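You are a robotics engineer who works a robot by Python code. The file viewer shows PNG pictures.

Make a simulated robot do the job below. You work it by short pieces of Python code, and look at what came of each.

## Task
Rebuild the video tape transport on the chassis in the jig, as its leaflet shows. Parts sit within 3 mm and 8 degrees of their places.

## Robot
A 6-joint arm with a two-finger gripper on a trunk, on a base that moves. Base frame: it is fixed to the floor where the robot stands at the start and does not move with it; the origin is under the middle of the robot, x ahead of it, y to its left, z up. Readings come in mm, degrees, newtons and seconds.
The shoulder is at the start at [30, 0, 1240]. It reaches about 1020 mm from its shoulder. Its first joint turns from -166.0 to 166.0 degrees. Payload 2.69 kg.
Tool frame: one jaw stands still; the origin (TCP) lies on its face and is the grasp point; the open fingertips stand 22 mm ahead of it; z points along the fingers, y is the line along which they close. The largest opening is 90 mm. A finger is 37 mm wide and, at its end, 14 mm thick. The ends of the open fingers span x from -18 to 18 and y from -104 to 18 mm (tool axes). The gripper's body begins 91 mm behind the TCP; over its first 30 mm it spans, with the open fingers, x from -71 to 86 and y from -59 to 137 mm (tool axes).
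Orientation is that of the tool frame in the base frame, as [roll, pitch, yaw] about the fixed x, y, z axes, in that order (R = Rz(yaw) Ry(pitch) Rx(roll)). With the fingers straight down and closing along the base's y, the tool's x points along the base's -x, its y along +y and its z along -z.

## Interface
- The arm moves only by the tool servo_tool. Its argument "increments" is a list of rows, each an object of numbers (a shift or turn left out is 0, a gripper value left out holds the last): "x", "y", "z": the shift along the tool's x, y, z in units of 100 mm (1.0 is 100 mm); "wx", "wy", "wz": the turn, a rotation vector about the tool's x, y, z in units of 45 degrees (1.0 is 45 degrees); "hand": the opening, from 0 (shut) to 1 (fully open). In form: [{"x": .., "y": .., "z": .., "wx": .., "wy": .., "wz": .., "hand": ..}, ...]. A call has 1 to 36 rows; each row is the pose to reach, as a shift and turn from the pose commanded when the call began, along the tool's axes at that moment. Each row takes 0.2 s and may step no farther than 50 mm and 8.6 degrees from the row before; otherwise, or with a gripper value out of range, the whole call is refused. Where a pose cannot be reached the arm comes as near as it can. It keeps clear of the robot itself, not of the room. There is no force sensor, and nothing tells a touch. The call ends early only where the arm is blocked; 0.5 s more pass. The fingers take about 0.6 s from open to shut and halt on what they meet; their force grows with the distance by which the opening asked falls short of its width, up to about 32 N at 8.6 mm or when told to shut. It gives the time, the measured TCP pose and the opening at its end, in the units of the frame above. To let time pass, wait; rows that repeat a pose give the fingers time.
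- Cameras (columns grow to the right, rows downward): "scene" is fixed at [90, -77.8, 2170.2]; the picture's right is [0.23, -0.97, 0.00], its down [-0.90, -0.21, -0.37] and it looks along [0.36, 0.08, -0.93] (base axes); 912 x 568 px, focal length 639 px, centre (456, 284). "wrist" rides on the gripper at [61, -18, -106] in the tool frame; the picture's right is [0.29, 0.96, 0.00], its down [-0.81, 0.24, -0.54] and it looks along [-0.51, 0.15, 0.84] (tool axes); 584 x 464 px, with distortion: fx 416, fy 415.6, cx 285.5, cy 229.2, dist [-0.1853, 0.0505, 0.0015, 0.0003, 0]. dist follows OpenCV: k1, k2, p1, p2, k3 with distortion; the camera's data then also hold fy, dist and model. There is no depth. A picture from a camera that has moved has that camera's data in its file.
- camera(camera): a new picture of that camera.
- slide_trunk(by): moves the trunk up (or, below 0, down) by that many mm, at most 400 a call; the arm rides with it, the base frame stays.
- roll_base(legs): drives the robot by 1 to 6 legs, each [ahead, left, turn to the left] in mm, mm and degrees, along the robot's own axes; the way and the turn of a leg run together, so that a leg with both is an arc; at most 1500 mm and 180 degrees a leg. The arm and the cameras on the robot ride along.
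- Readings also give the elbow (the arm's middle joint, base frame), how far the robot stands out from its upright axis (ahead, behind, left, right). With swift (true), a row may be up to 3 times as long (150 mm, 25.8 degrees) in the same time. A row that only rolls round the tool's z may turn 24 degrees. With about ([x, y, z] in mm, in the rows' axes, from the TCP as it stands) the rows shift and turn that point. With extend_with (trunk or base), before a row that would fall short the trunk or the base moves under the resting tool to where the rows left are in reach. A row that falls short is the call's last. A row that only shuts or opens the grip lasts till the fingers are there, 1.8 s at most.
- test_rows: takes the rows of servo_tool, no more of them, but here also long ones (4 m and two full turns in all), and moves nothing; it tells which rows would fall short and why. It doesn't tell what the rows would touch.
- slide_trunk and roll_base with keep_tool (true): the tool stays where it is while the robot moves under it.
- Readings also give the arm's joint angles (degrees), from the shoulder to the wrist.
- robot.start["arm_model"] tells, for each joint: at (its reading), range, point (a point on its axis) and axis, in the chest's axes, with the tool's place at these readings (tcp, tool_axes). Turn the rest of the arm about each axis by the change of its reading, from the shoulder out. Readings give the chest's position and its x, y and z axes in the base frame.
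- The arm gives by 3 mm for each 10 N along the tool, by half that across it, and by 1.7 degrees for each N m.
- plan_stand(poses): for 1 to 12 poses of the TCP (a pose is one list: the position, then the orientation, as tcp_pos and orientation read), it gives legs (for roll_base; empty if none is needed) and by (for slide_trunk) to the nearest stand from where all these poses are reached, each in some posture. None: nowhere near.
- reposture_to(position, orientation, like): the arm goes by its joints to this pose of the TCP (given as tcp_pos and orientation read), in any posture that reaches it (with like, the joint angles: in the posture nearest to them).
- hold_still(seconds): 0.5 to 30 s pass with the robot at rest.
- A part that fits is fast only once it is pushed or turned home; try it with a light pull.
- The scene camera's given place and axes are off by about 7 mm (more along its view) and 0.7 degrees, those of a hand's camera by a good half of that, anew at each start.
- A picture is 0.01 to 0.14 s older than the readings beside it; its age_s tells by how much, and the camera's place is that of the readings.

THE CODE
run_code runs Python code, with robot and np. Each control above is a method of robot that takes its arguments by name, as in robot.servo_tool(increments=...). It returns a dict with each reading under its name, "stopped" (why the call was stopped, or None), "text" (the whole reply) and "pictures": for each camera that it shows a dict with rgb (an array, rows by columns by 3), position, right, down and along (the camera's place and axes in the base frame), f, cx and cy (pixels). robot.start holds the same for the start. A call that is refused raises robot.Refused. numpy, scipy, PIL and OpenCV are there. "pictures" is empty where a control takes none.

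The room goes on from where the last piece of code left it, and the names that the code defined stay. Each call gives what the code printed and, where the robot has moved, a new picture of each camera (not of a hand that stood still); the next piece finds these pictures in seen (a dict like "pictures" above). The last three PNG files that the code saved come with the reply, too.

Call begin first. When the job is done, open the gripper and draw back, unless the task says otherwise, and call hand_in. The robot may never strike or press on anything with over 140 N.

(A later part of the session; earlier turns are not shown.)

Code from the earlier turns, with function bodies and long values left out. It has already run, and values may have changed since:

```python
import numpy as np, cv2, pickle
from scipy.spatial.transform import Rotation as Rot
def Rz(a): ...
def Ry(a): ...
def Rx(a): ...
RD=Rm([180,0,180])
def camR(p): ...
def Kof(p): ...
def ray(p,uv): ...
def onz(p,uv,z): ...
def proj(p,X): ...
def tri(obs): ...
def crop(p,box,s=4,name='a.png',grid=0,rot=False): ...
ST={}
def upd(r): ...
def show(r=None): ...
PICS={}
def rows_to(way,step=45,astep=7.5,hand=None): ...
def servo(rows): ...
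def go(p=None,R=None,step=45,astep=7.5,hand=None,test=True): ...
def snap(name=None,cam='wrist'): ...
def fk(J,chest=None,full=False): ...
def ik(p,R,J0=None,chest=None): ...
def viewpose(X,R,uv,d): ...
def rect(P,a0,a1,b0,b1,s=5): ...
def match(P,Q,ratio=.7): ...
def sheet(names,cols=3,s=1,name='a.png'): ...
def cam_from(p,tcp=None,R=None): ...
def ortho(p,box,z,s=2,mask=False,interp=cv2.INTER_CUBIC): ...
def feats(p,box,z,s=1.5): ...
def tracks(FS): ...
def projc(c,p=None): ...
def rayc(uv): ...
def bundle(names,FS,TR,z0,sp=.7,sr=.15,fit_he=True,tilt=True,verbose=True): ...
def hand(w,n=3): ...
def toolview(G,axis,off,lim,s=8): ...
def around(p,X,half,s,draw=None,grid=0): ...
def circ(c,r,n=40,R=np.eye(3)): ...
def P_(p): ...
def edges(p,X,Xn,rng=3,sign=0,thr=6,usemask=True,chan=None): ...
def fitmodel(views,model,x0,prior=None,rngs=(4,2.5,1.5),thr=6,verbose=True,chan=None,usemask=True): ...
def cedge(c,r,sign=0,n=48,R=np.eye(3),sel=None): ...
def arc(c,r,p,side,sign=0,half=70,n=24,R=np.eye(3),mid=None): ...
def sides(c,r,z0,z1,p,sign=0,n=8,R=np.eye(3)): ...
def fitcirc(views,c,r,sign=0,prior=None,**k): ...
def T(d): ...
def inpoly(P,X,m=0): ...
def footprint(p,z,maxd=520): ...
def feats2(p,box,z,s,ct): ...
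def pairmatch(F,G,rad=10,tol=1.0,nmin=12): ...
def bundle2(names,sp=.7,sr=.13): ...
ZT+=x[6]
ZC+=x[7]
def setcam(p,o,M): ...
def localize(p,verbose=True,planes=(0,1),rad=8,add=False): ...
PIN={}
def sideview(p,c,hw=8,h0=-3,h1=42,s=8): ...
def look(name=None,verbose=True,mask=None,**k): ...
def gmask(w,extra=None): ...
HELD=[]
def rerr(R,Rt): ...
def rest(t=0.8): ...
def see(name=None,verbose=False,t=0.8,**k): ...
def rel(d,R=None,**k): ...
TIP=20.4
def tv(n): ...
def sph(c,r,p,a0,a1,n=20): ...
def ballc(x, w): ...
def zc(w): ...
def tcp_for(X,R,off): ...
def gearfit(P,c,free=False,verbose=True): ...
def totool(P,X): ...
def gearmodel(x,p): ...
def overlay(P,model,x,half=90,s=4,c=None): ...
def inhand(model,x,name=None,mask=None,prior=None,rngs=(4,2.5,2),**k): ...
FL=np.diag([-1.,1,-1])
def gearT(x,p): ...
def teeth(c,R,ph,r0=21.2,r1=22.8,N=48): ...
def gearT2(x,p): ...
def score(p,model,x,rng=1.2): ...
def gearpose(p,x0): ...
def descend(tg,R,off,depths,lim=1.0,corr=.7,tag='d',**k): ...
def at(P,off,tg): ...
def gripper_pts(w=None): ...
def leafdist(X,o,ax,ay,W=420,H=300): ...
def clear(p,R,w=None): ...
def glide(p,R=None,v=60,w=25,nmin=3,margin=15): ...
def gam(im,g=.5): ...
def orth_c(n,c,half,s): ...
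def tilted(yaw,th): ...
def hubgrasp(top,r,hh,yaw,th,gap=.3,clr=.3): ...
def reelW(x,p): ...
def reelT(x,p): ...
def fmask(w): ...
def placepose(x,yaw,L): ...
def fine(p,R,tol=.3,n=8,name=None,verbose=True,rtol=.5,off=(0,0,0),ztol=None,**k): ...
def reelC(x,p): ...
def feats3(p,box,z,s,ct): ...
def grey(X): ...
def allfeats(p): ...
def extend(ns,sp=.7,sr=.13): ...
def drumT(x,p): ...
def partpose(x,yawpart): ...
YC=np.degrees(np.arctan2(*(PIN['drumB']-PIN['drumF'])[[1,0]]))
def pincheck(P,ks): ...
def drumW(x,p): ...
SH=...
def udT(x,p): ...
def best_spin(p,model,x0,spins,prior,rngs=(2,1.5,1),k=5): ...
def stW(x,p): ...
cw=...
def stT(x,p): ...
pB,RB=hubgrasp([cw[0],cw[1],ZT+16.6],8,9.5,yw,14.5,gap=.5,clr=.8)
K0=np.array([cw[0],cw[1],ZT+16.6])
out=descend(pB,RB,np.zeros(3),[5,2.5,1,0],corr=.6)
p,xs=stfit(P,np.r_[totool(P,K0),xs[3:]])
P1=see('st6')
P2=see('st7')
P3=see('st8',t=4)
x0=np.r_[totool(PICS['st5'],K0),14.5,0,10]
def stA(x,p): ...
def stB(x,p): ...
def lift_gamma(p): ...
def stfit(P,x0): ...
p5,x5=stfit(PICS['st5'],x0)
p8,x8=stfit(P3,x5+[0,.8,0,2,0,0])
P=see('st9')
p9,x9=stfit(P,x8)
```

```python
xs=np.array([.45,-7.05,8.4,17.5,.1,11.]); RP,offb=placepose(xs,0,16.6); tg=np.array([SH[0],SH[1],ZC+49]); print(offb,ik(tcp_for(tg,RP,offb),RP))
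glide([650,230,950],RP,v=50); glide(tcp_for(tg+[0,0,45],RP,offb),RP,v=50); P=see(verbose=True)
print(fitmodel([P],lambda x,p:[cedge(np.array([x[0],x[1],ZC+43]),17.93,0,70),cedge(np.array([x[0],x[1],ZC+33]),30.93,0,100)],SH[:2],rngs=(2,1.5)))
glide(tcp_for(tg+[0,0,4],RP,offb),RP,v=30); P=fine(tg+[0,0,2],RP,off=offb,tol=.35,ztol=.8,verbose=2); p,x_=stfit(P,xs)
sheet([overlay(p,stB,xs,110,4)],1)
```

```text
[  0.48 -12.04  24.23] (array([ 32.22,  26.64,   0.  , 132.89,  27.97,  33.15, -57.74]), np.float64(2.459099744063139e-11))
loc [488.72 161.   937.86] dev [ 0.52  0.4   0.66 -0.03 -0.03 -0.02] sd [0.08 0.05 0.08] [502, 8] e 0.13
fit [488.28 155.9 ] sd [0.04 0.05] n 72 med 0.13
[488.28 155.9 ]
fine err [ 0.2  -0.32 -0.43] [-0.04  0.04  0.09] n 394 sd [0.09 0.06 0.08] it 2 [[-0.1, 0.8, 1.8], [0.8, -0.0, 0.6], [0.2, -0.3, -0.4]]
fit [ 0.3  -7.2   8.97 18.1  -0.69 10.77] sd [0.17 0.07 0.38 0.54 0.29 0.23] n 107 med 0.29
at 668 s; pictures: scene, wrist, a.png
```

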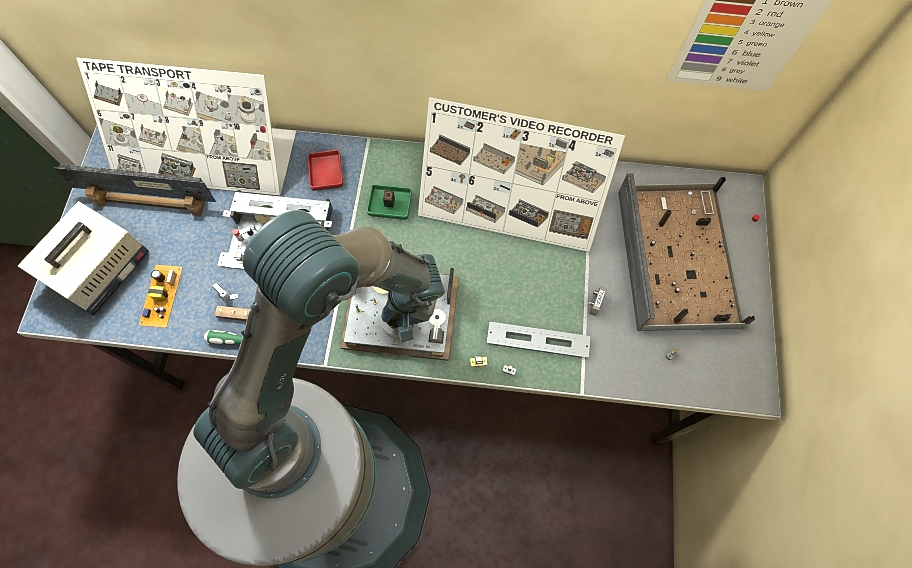

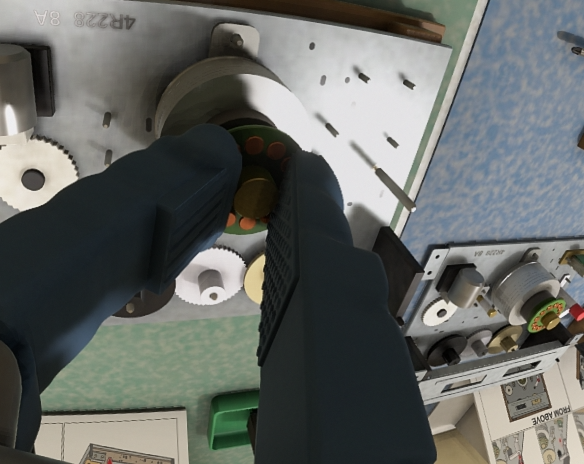

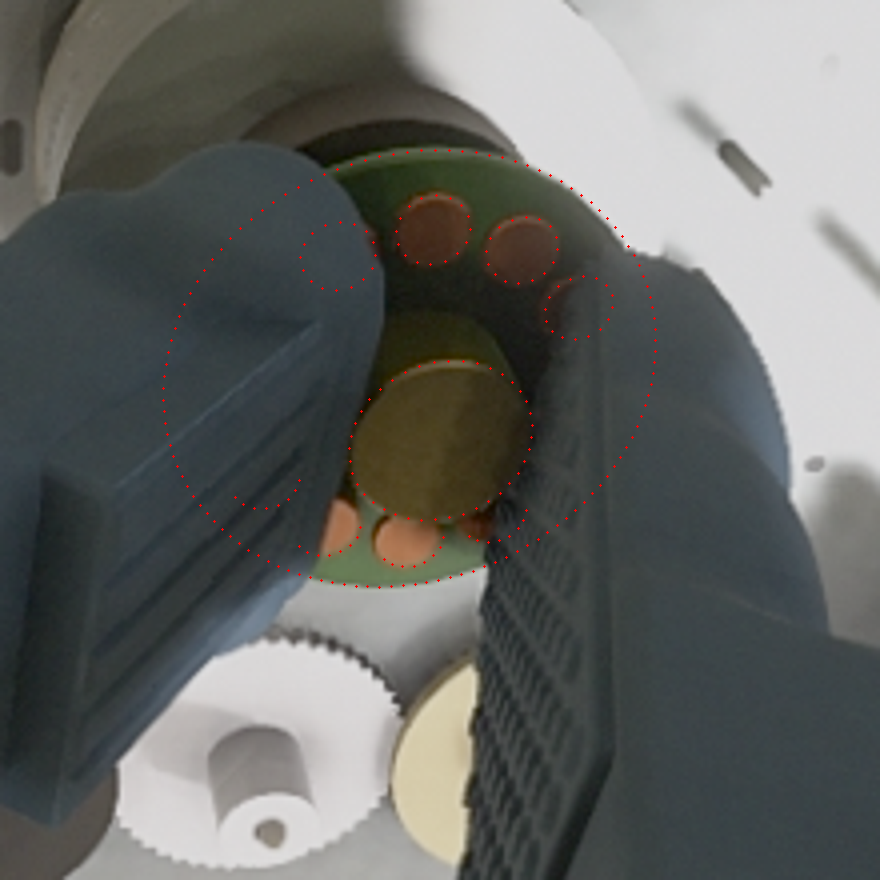

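```python
tg[:2]=[488.8,156.05]
out=descend(tg,RP,offb,[0,-1.5,-3,-4.5,-6,-7.5],lim=1.6,corr=.6)
sheet([overlay(lift_gamma(tv(q)),stB,xs,80,3.5) for q in out],3)
```

```text
cmd 0.0 at [-0.09 -0.52 -0.07] rot [-0.03  0.05  0.09] w 14.3 n 403
cmd -1.5 at [ 0.15  0.38 -1.48] rot [-0.05  0.07  0.09] w 14.3 n 415
cmd -3.0 at [ 0.01 -0.7  -2.77] rot [-0.02  0.08  0.1 ] w 14.3 n 394
cmd -4.5 at [-0.1   0.3  -4.83] rot [-0.07  0.03  0.1 ] w 14.3 n 360
cmd -6.0 at [ 0.16  0.18 -5.11] rot [-0.03  0.08  0.09] w 14.3 n 386
cmd -7.5 at [ 0.2   0.08 -5.14] rot [0.03 0.02 0.11] w 14.3 n 391
lagging
at 678 s; pictures: scene, wrist, a.png
```

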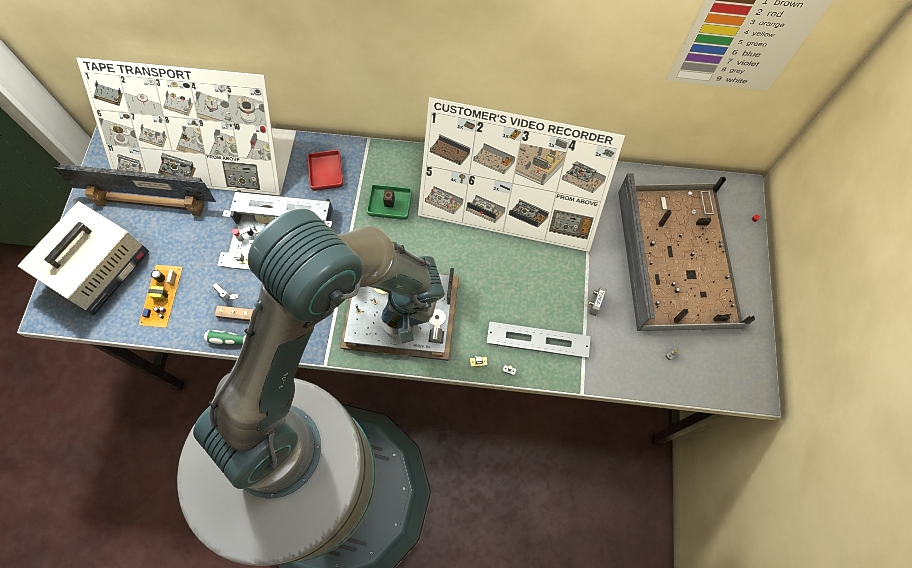

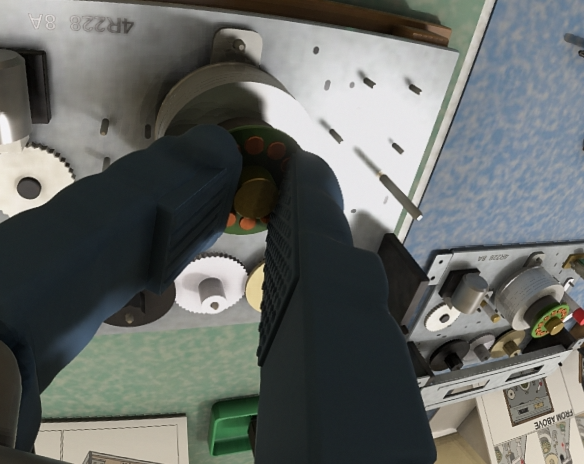

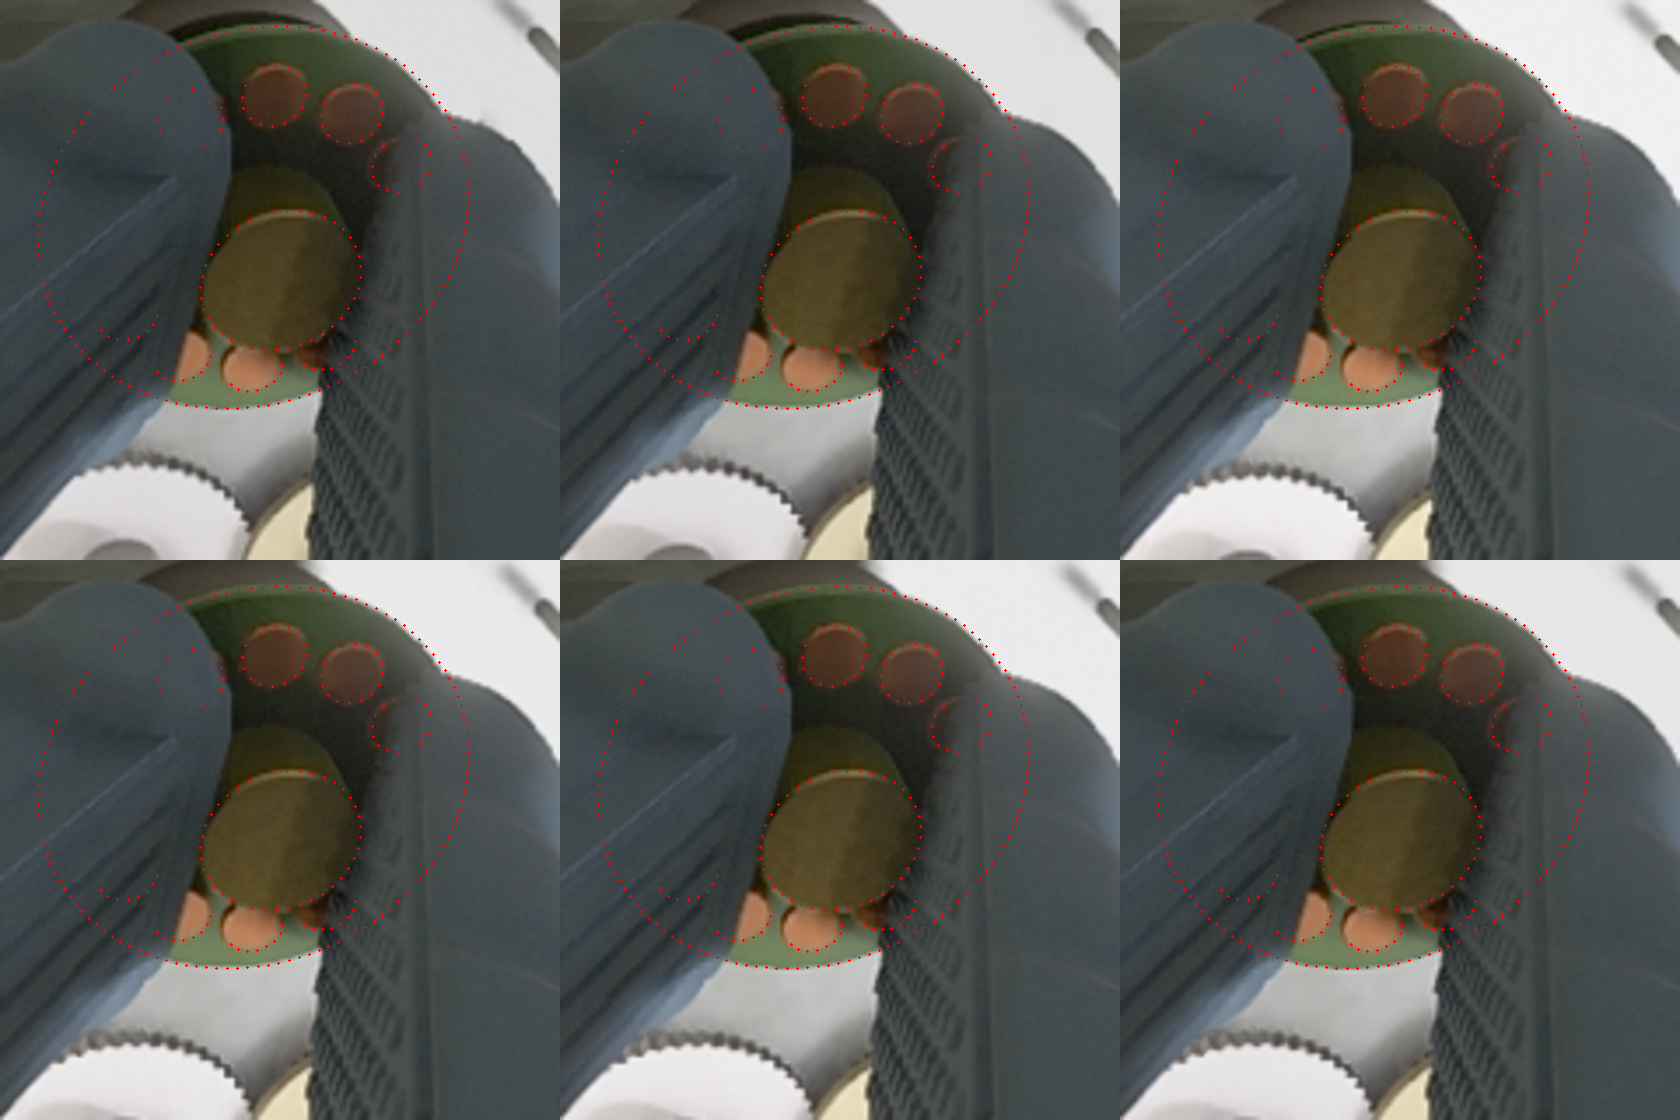

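```python
glide(ST['p']+[0,0,-2],v=10); P=see(); print('push',at(P,offb,tg))
glide(ST['p']+[0,0,5.3],v=10); P=see(); print('pull',at(P,offb,tg),ST['w']); Pp=P
hand(17,3); P=see(); print(at(P,offb,tg),ST['w']); HELD[:]=[]
glide(ST['p']+[0,.6,12],v=12); glide(ST['p']+[0,0,50],v=40); hand(90)
CD=np.r_[tg[:2],ZC+55]
for i,(yaw,uv,dd) in enumerate([(0,(170,170),200),(-70,(170,200),200)]):
    R=Rz(yaw)@RD; q=viewpose(CD,R,uv,dd); q[2]=max(q[2],945); glide(q,R,v=100); see('stc%d'%i,True)
def stC(x,p):
    R=Rot.from_rotvec(np.radians([x[3],x[4],0])).as_matrix(); top=np.array(x[:3]); return [cedge(top,7.8,0,40,R),cedge(top-R[:,2]*9.5,22.03,0,120,R)]
xw=fitmodel(['stc0','stc1'],stC,[tg[0],tg[1],ZC+60.5,0,0],[3,3,3,4,4],rngs=(4,2,1.5)); print(xw[2]-ZC)
sheet([overlay(lift_gamma(tv(Pp)),stB,xs,80,3.5)]+[overlay(PICS[n],stC,xw,80,3.5) for n in ('stc0','stc1')],3)
```

```text
push [ 0.18  0.04 -5.25]
pull [ 0.43  1.05 -4.84] 14.6
[-0.19  0.41 -4.14] 17.1
loc [461.32 199.57 945.97] dev [ 0.42  0.67 -0.33  0.01 -0.01  0.06] sd [0.05 0.06 0.06] [553, 24] e 0.15
loc [516.56 206.46 945.09] dev [-0.64 -1.34  0.39  0.16 -0.04 -0.08] sd [0.07 0.05 0.07] [444, 20] e 0.18
fit [488.97 155.62 878.     0.39   0.37] sd [0.04 0.04 0.08 0.18 0.18] n 320 med 0.18
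60.3235033362655
at 694 s; pictures: scene, wrist, a.png
```

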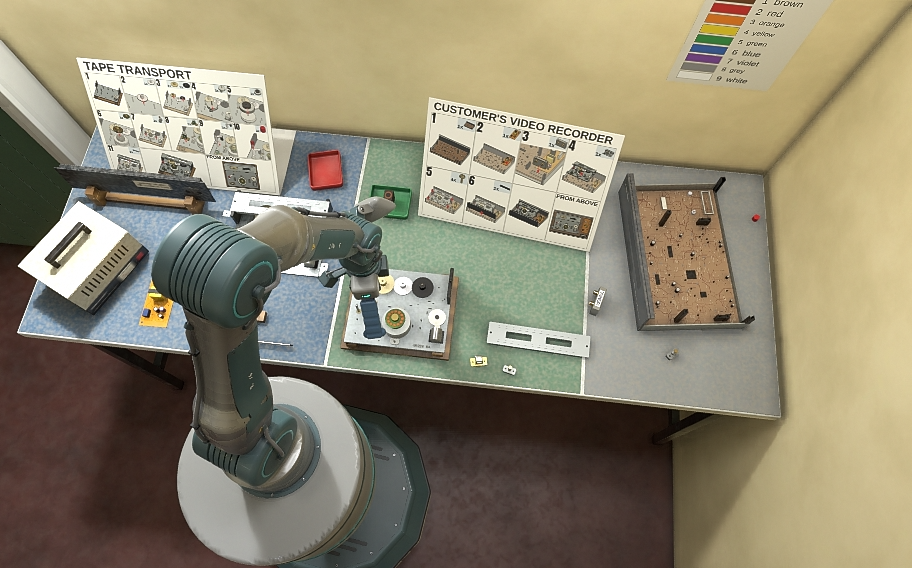

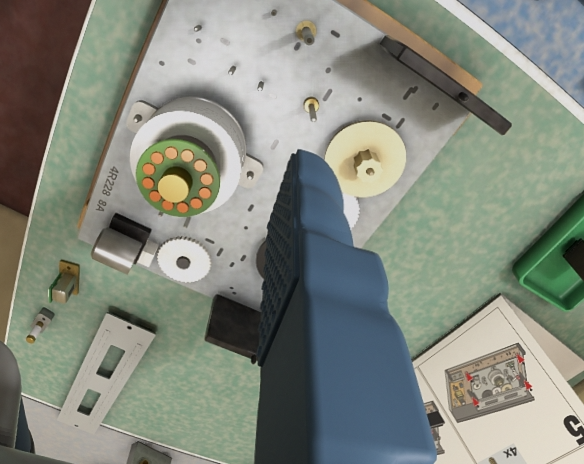

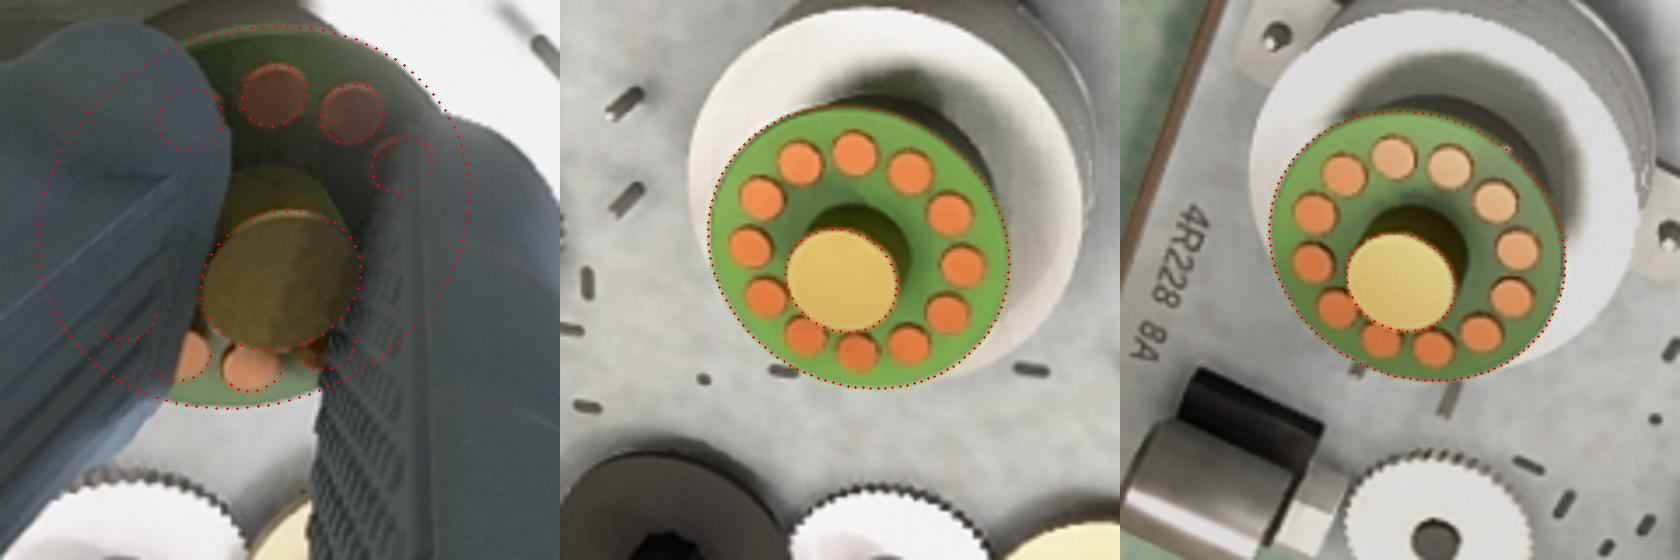

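```python
glide([540,290,1030],Rz(7)@RD,v=120)
r=upd(robot.roll_base(legs=[[-120,0,0],[0,-440,0]])); print(r['robot x, y, heading'],r['stopped'])
sheet([around(n,[452,-110,795],45,5,grid=10) for n in ('a0','a1','a2','a3')]+[around(n,[575,-451,795],45,5,grid=10) for n in ('a5','a7','a9','a11')],4)
```

```text
[13.0, -138.9, -0.6] None
at 701 s; pictures: scene, wrist, a.png
```

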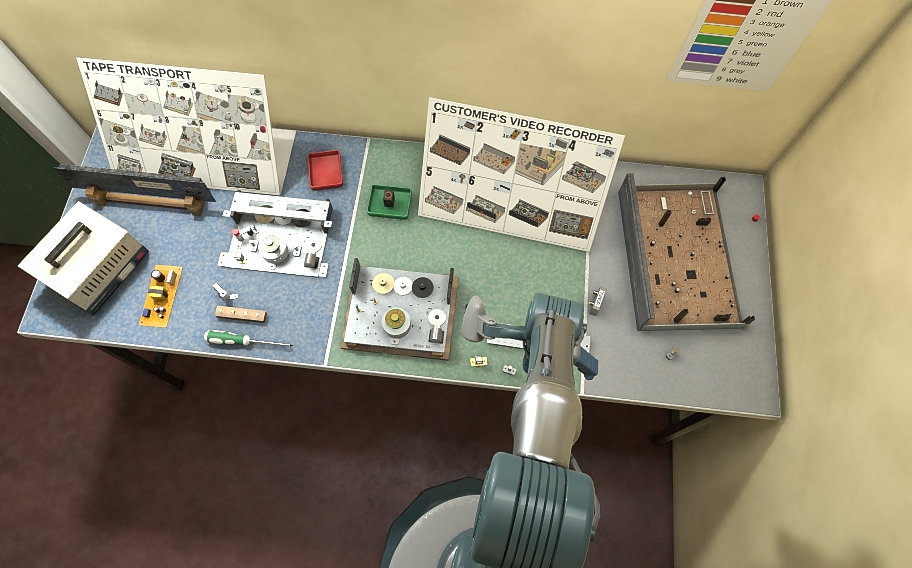

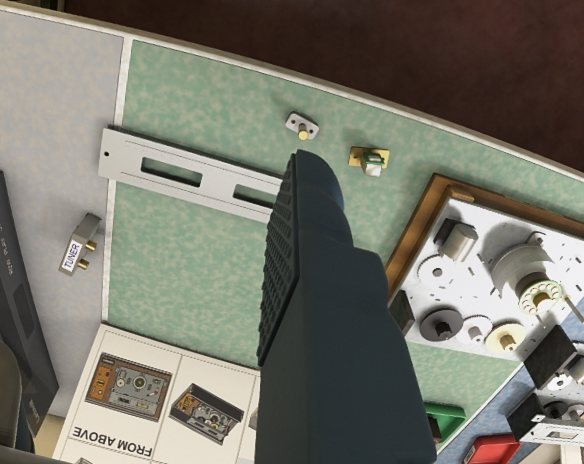

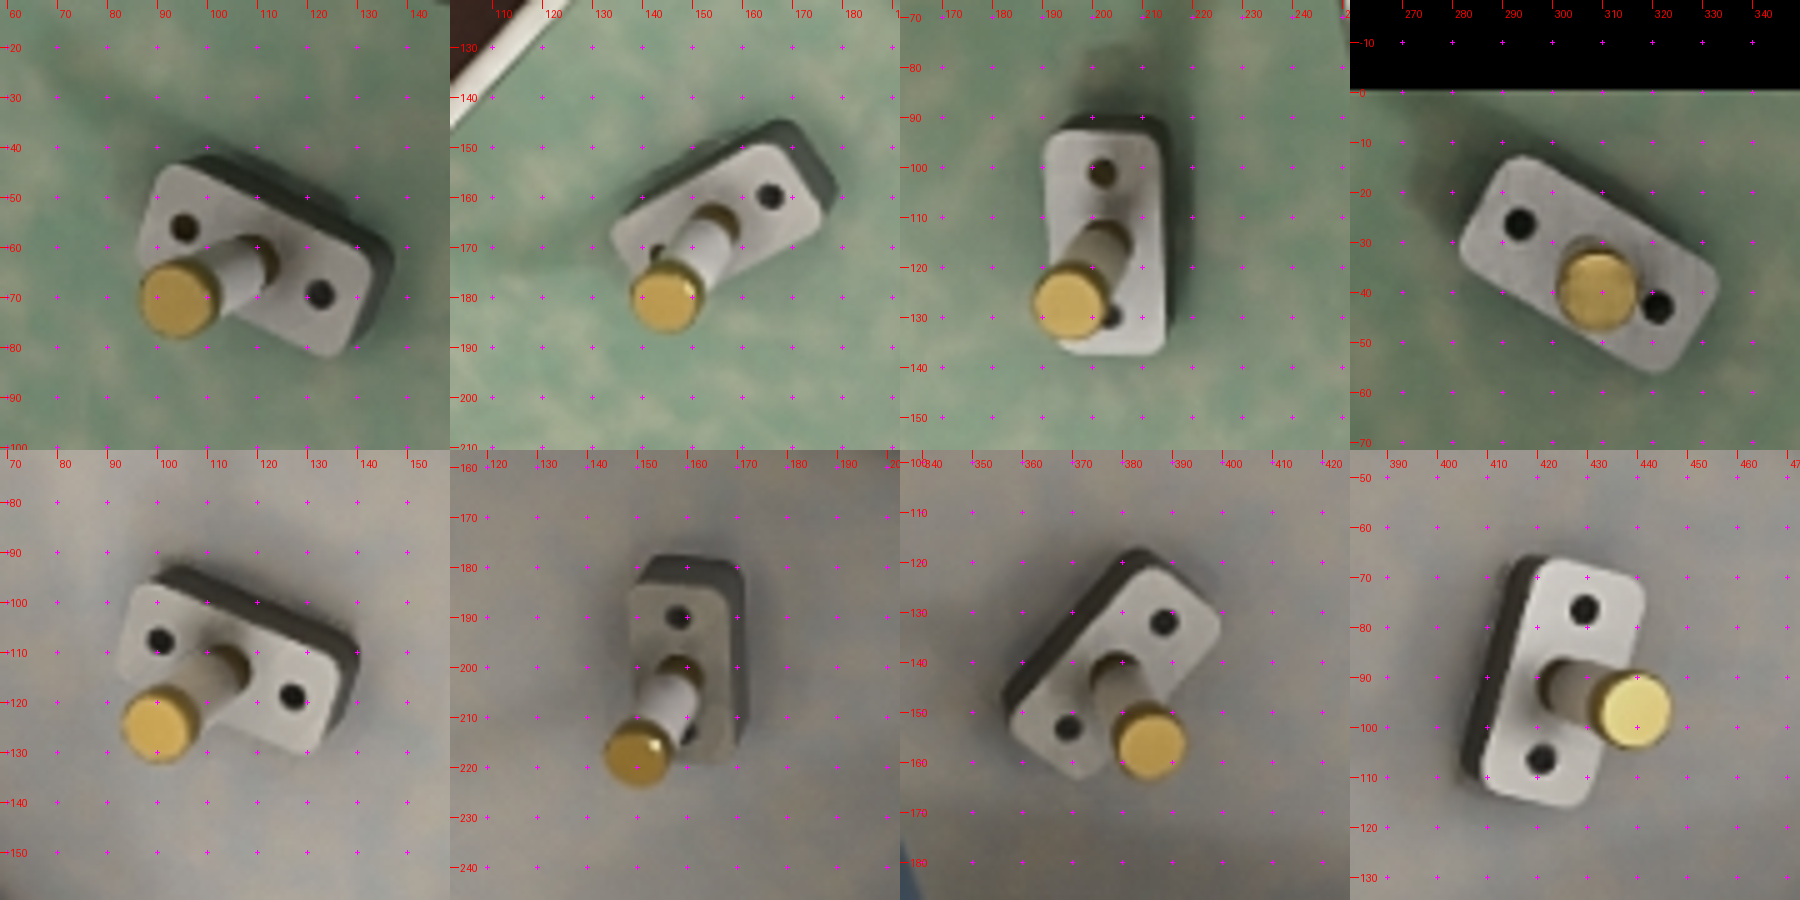

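```python
def seg(a,b,n_,k=8,sign=0):
    X=np.linspace(a,b,k); return X,X+.3*np.array(n_),sign
def tr(m,c,R): return (c+m[0]@R.T,c+m[1]@R.T,m[2])
def guideM(c,R,p,L=15,W=7.5,hb=9,ht=32,rt=4.2):
    """c: centre of the underside; x along the holes"""
    out=[cedge(c+R@[s_*9,0,hb],1.75,1,14,R) for s_ in (-1,1)]+[arc(c+R@[0,0,ht],rt,p,-1,0,100,20,R)]
    out+=[tr(seg([-L+3,s_*W,hb],[L-3,s_*W,hb],[0,s_,0],14),c,R) for s_ in (-1,1)]+[tr(seg([s_*L,-W+3,hb],[s_*L,W-3,hb],[s_,0,0],6),c,R) for s_ in (-1,1)]
    return out
GD=[]
for vs,ha,hb_,tp in [(['a0','a1','a2','a3'],dict(a0=(95.4,56.1),a2=(202,101.1),a3=(293.5,26.2)),dict(a0=(122.6,69.4),a1=(165.6,159.6),a3=(321,42.9)),dict(a0=(94,70.7),a1=(144.6,181),a2=(195.2,127.6),a3=(309,39.6))),
  (['a5','a7','a9','a11'],dict(a5=(100.6,107.7),a9=(369,153),a11=(420.7,106.3)),dict(a5=(127,118.8),a7=(158.2,190),a9=(388.4,132),a11=(429.4,76.3)),dict(a5=(100,125),a7=(150,218),a9=(385.5,157),a11=(439.8,96.6)))]:
    A=T(ha);B=T(hb_);C=T(tp); c=(A+B)/2; a=np.degrees(np.arctan2(*(B-A)[[1,0]]))
    g=fitmodel(vs,lambda x,p:guideM(np.array([x[0],x[1],ZT]),Rz(x[2]),p,*x[3:]),[c[0],c[1],a,15,7.5,9,32,4.2],[2,2,3,2,2,2,2,1],rngs=(2.5,1.5,1)); GD.append(g)
```

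```text
[ 454.4  -115.94  792.64] maxerr 0.1
[456.34 -98.04 792.43] maxerr 0.1
[ 455.48 -106.97  814.76] maxerr 0.4
fit [ 455.4  -106.93   83.92   14.      7.03    8.97   31.98    3.71] sd [0.03 0.03 0.21 0.05 0.03 0.11 0.27 0.09] n 324 med 0.1
[ 582.38 -457.76  792.94] maxerr 0.2
[ 568.7  -446.2   792.58] maxerr 0.2
[ 575.82 -451.85  814.63] maxerr 0.4
fit [ 575.66 -451.93  140.56   13.94    7.04    8.96   31.96    3.69] sd [0.04 0.03 0.23 0.05 0.04 0.11 0.21 0.07] n 326 med 0.09
at 701 s; pictures: none, as the robot has not moved
```

```python
def Rpart(x): return Rot.from_rotvec(np.radians([x[3],x[4],0])).as_matrix()@FL@Rz(x[5])
def guideT(x,p):
    R=Rpart(x); c=np.array(x[:3]); m=guideM(c,R,p,14,7.03,9,32,3.7)
    return m[:2]+m[3:]+[cedge(c+R[:,2]*31.5,4.1,0,24,R),sides(c,3.55,13,27,p,0,10,R)]
def pick_guide(g,yaw,xo,nm):
    RB=Rz(yaw)@RD; c=np.array([g[0],g[1],ZT]); pB=tcp_for(c,RB,[xo,-4.2,TIP+11])
    hand(18); glide(tcp_for(c,RB,[xo,-8,TIP+100]),RB,v=100); see(add=True); glide(tcp_for(c,RB,[xo,-8,TIP+40]),RB); P=fine(tcp_for(c,RB,[xo,-8,TIP+38]),RB,tol=.7,name=nm+'0',add=True)
    g2=fitmodel([P],lambda x,p:guideM(np.array([x[0],x[1],ZT]),Rz(x[2]),p,14,7.03,9,32,3.7),g[:3],[1,1,2],rngs=(2.5,1.5,1)); 
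    glide(tcp_for(c,RB,[xo,-6,TIP+12]),RB,v=20); P=fine(pB,RB,tol=.4,name=nm+'1')
    x0=np.r_[totool(P,c),0,0,(g[2]-yaw)]; p,x1=inhand(guideT,x0,P,fmask(18),[1,1,1,1,1,2],rngs=(2.5,1.5,1)); print('map',x0)
    hand(11); hand(4.5,4); P=see(nm+'2'); print(ST['w'],P['tv']-pB)
    glide(ST['p']+[0,0,8],v=10); rest(1); p2=tv(snap(nm+'3')); p2['mask']=fmask(ST['w'])
    sheet([overlay(p,guideT,x1,70,6,c=x1[:3]-[0,0,15]),overlay(p2,guideT,x1,70,6,c=x1[:3]-[0,0,15])],2); return x1,p2
x1,p2=pick_guide(GD[0],GD[0][2]-90,-2.5,'g1')
```

```text
fine err [ 0.02 -0.33  0.44] [ 0.12 -0.23 -0.09] n 205 sd [0.04 0.06 0.08] it 1 
fit [ 455.6  -106.87   85.3 ] sd [0.09 0.09 0.83] n 42 med 0.31
fine err [-0.02  0.23 -0.28] [ 0.1  -0.26 -0.11] n 93 sd [0.05 0.11 0.18] it 3 
fit [-2.17 -4.5  30.84  0.74  0.93 89.75] sd [0.35 0.09 0.62 0.3  0.38 0.8 ] n 56 med 0.2
map [-2.42 -4.49 31.12  0.    0.   90.  ]
7.7 [-0.34  0.1  -0.64]
at 721 s; pictures: scene, wrist, a.png
```

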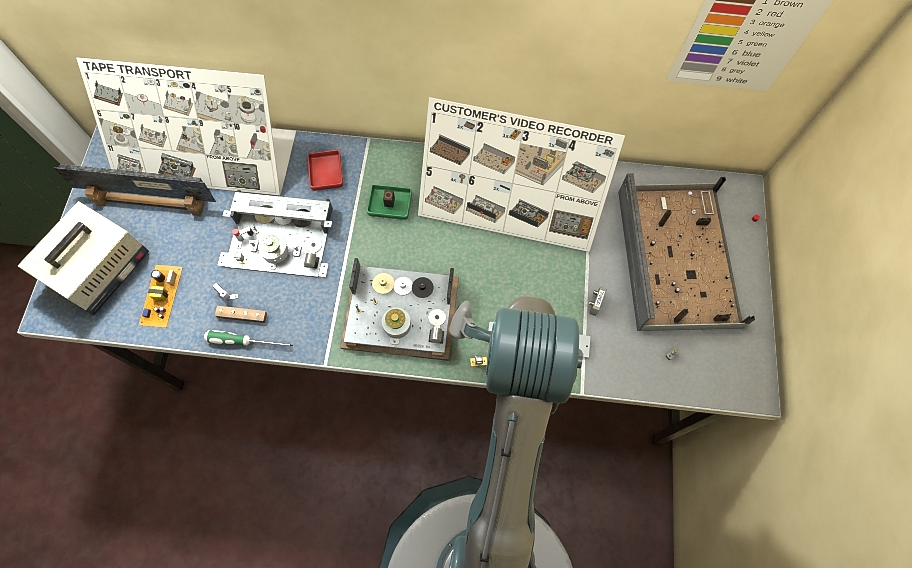

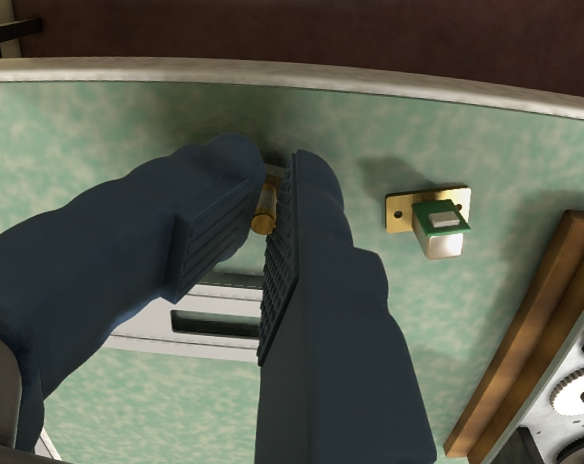

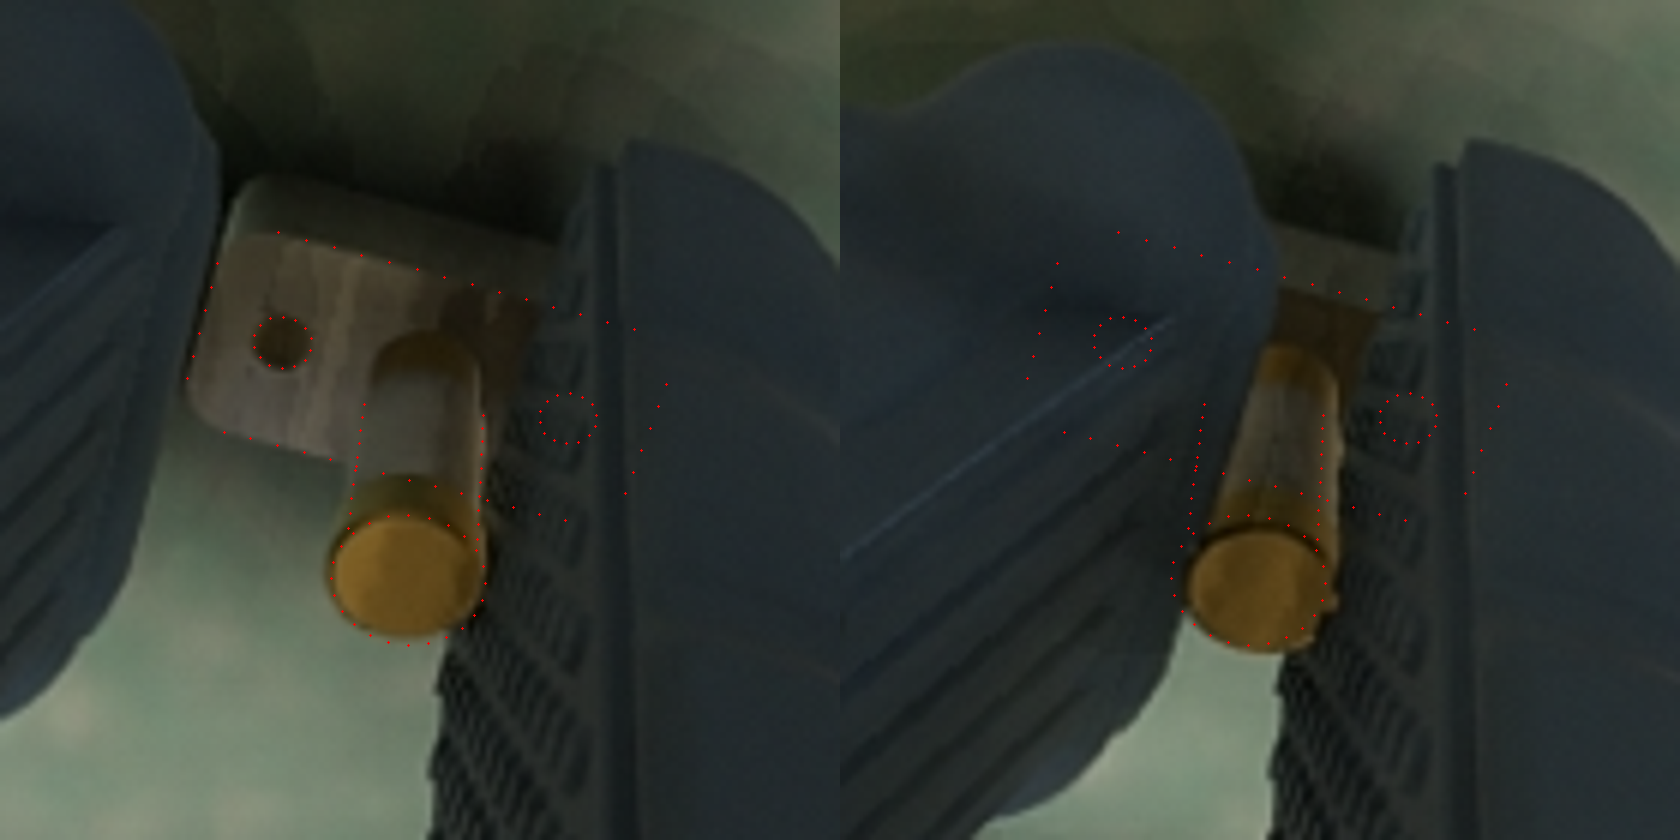

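```python
def guideH(x,p):
    R=Rpart(x); c=np.array(x[:3]); s_=np.sign((R.T@(p['position']-c))[1])
    return [cedge(c+R[:,2]*32,3.85,-1,30,R),tr(seg([-11,s_*7.03,9],[11,s_*7.03,9],[0,s_,0],40),c,R),tr(seg([-11,s_*7.03,0],[11,s_*7.03,0],[0,s_,0],40),c,R),arc(c+R[:,2]*9,3.7,p,1,0,60,12,R)]
def guidefit(nm,xo,spin=90):
    P1,P2=PICS[nm+'1'],PICS[nm+'2']; g=GD[int(nm[1])-1]; c=np.array([g[0],g[1],ZT])
    p1=lift_gamma(tv(P1)); p1['mask']=fmask(18); t1=np.r_[totool(P1,c),0,0,spin]; f1=fitmodel([p1],guideH,t1,[.3,1,.3,.5,.5,2],rngs=(2,1.5,1),thr=3)
    p3=lift_gamma(tv(nm+'3')); p3['mask']=fmask(8); t3=np.r_[totool(P2,c),0,0,spin]; t3[1]=-3.7; t3[2]-=.2; f3=fitmodel([p3],guideH,t3,[.3,1,.5,.5,.5,2],rngs=(2.5,1.5,1),thr=3)
    print('t1',t1,'t3',t3,'corrected',f3-(f1-t1)); sheet([overlay(p1,guideH,f1,55,7,c=f1[:3]-[0,0,15]),overlay(p3,guideH,f3,55,7,c=f1[:3]-[0,0,15])],2); return f3-(f1-t1),f3
xg,xgf=guidefit('g1',-2.5)
```

```text
fit [-2.49 -4.09 31.12 -0.23 -0.12 90.31] sd [0.12 0.16 0.27 0.3  0.22 0.4 ] n 82 med 0.13
fit [-2.83 -3.4  30.59  0.17 -0.03 89.86] sd [0.17 0.25 0.4  0.44 0.22 1.11] n 46 med 0.11
t1 [-2.42 -4.49 31.12  0.    0.   90.  ] t3 [-2.84 -3.7  30.56  0.    0.   90.  ] corrected [-2.76 -3.8  30.59  0.39  0.1  89.55]
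at 721 s; pictures: a.png
```

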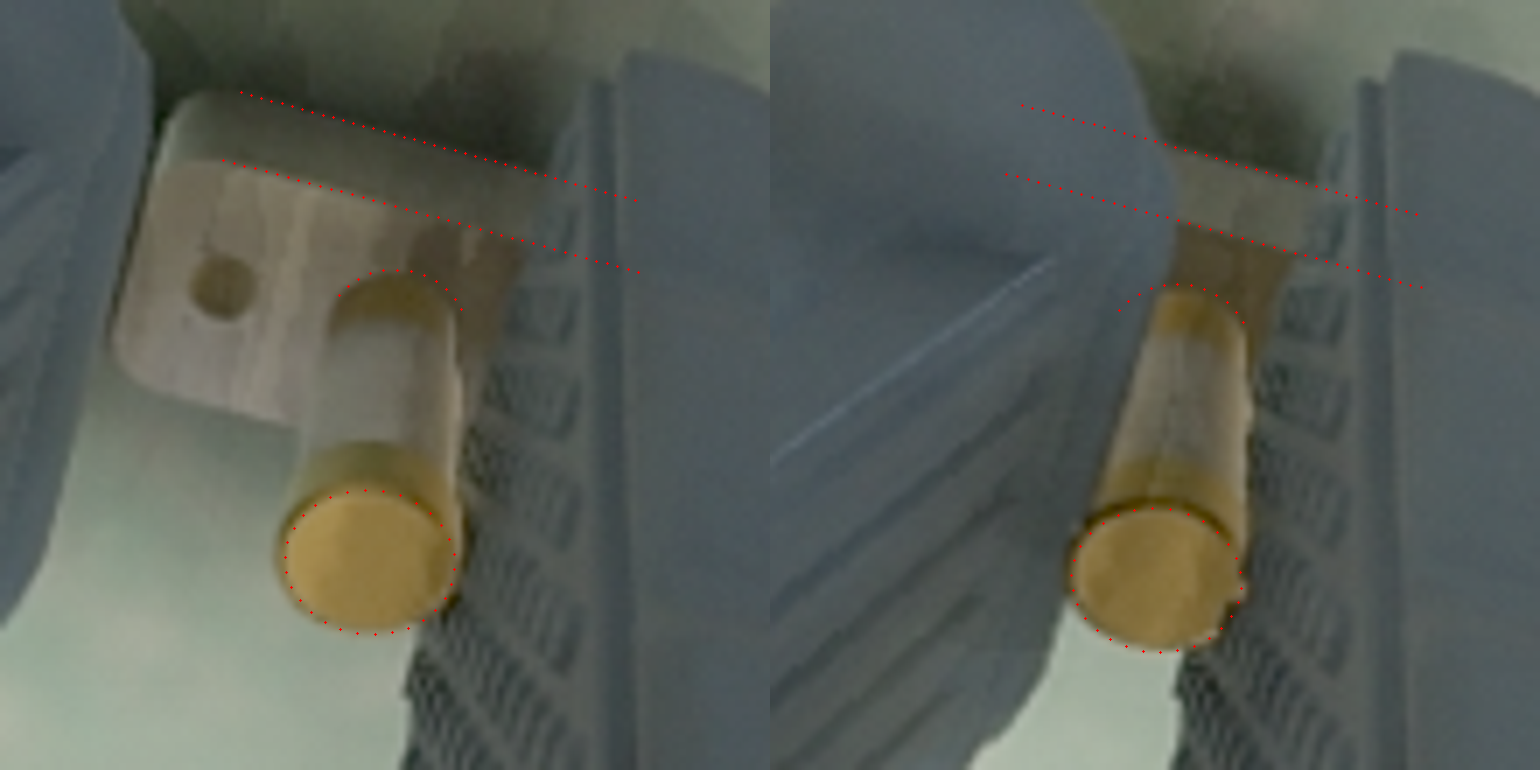

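```python
CO=np.r_[(PIN['drumB'][:2]+PIN['drumF'][:2])/2,ZC]; RC=Rz(YC)
def ch(X): return (np.array(X)-CO)@RC
def W(x): return CO+np.array(x,float)@RC.T
Rcyl=RC@Ry(90)
mo=fitmodel(['j0','j3','j4','j5','j8','j9','a1'],lambda x,p:[sides(W([-17,x[0],x[1]]),x[2],-8,8,p,0,10,Rcyl)],[-90,22,12],rngs=(8,5,3,2))
sheet([around(n,W([-10,-85,15]),60,4,draw=[circ(W([a,mo[0],mo[1]]),mo[2],30,Rcyl) for a in (-30,-4)]+[np.array([W([a,-73,z]) for a in (-32,-20,-10,0) for z in (0,10)])]) for n in ['j0','j3','j9','a1']],4)
for k in PIN: print(k,ch([*PIN[k][:2],ZC])[:2],end='; ')
```

```text
fit [-89.92  17.65  11.98] sd [0.03 0.07 0.03] n 118 med 0.17
reelL [93.93 45.03]; idler [93.94  0.03]; reelR [ 93.93 -44.93]; capstan [47.97 55.97]; drumB [37.98  0.  ]; drumF [-37.98   0.  ]; gLB [16.97 51.95]; gLF [-1.   51.94]; gRB [ 16.99 -51.96]; gRF [ -1.   -51.92]; headR [-28.05  62.93]; headL [-28.02  89.04]; post [23.94 90.06]; tab [ 3.95 90.08];
at 721 s; pictures: a.png
```

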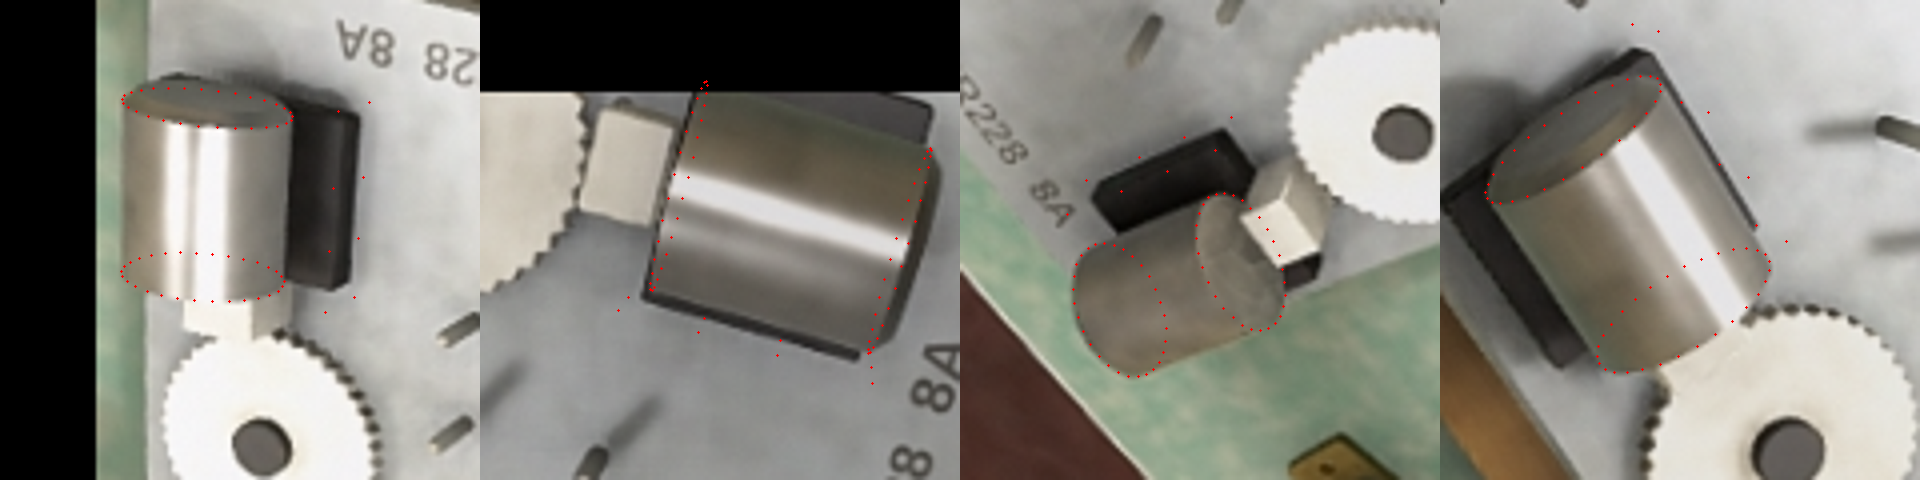

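```python
xg=np.array([-2.8,-3.65,30.6,.2,0,89.8]); RP,Rg=partpose(xg,YC+180); offb=xg[:3]; HELD[:]=[np.array([[a,b,z] for a in (-12,7) for b in (-20,12) for z in (20,32)])]
tg=W([8,-51.94,13]); look(verbose=False); glide(ST['p']+[0,0,130],v=60); glide(tcp_for(tg+[0,0,85],RP,offb),RP,v=60); see(verbose=True)
glide(tcp_for(tg+[0,0,45],RP,offb),RP,v=40); P=fine(tg+[0,0,42],RP,off=offb,tol=.6,ztol=2)
glide(tcp_for(tg+[0,0,4],RP,offb),RP,v=25); P=fine(tg+[0,0,2],RP,off=offb,tol=.3,ztol=.8,verbose=2)
p=lift_gamma(tv(P)); p['mask']=fmask(8); f=fitmodel([p],guideH,xgf,[.3,1,.5,.5,.5,2],rngs=(2.5,1.5,1),thr=3)
sheet([overlay(p,guideH,xgf,55,7,c=f[:3]-[0,0,15])],1)
```

```text
loc [499.65 103.09 944.66] dev [ 0.55 -0.01  0.26  0.04 -0.06 -0.01] sd [0.15 0.08 0.19] [225, 8] e 0.14
fine err [0.15 0.24 0.4 ] [-0.12  0.13  0.16] n 214 sd [0.18 0.13 0.25] it 1 
fine err [ 0.16 -0.23  0.28] [ 0.29 -0.05  0.18] n 83 sd [0.24 0.16 0.26] it 1 [[-0.4, 1.2, 2.4], [0.2, -0.2, 0.3]]
fit [-2.88 -3.49 30.62  0.17 -0.17 90.03] sd [0.17 0.18 0.4  0.33 0.22 1.05] n 51 med 0.16
at 737 s; pictures: scene, wrist, a.png
```

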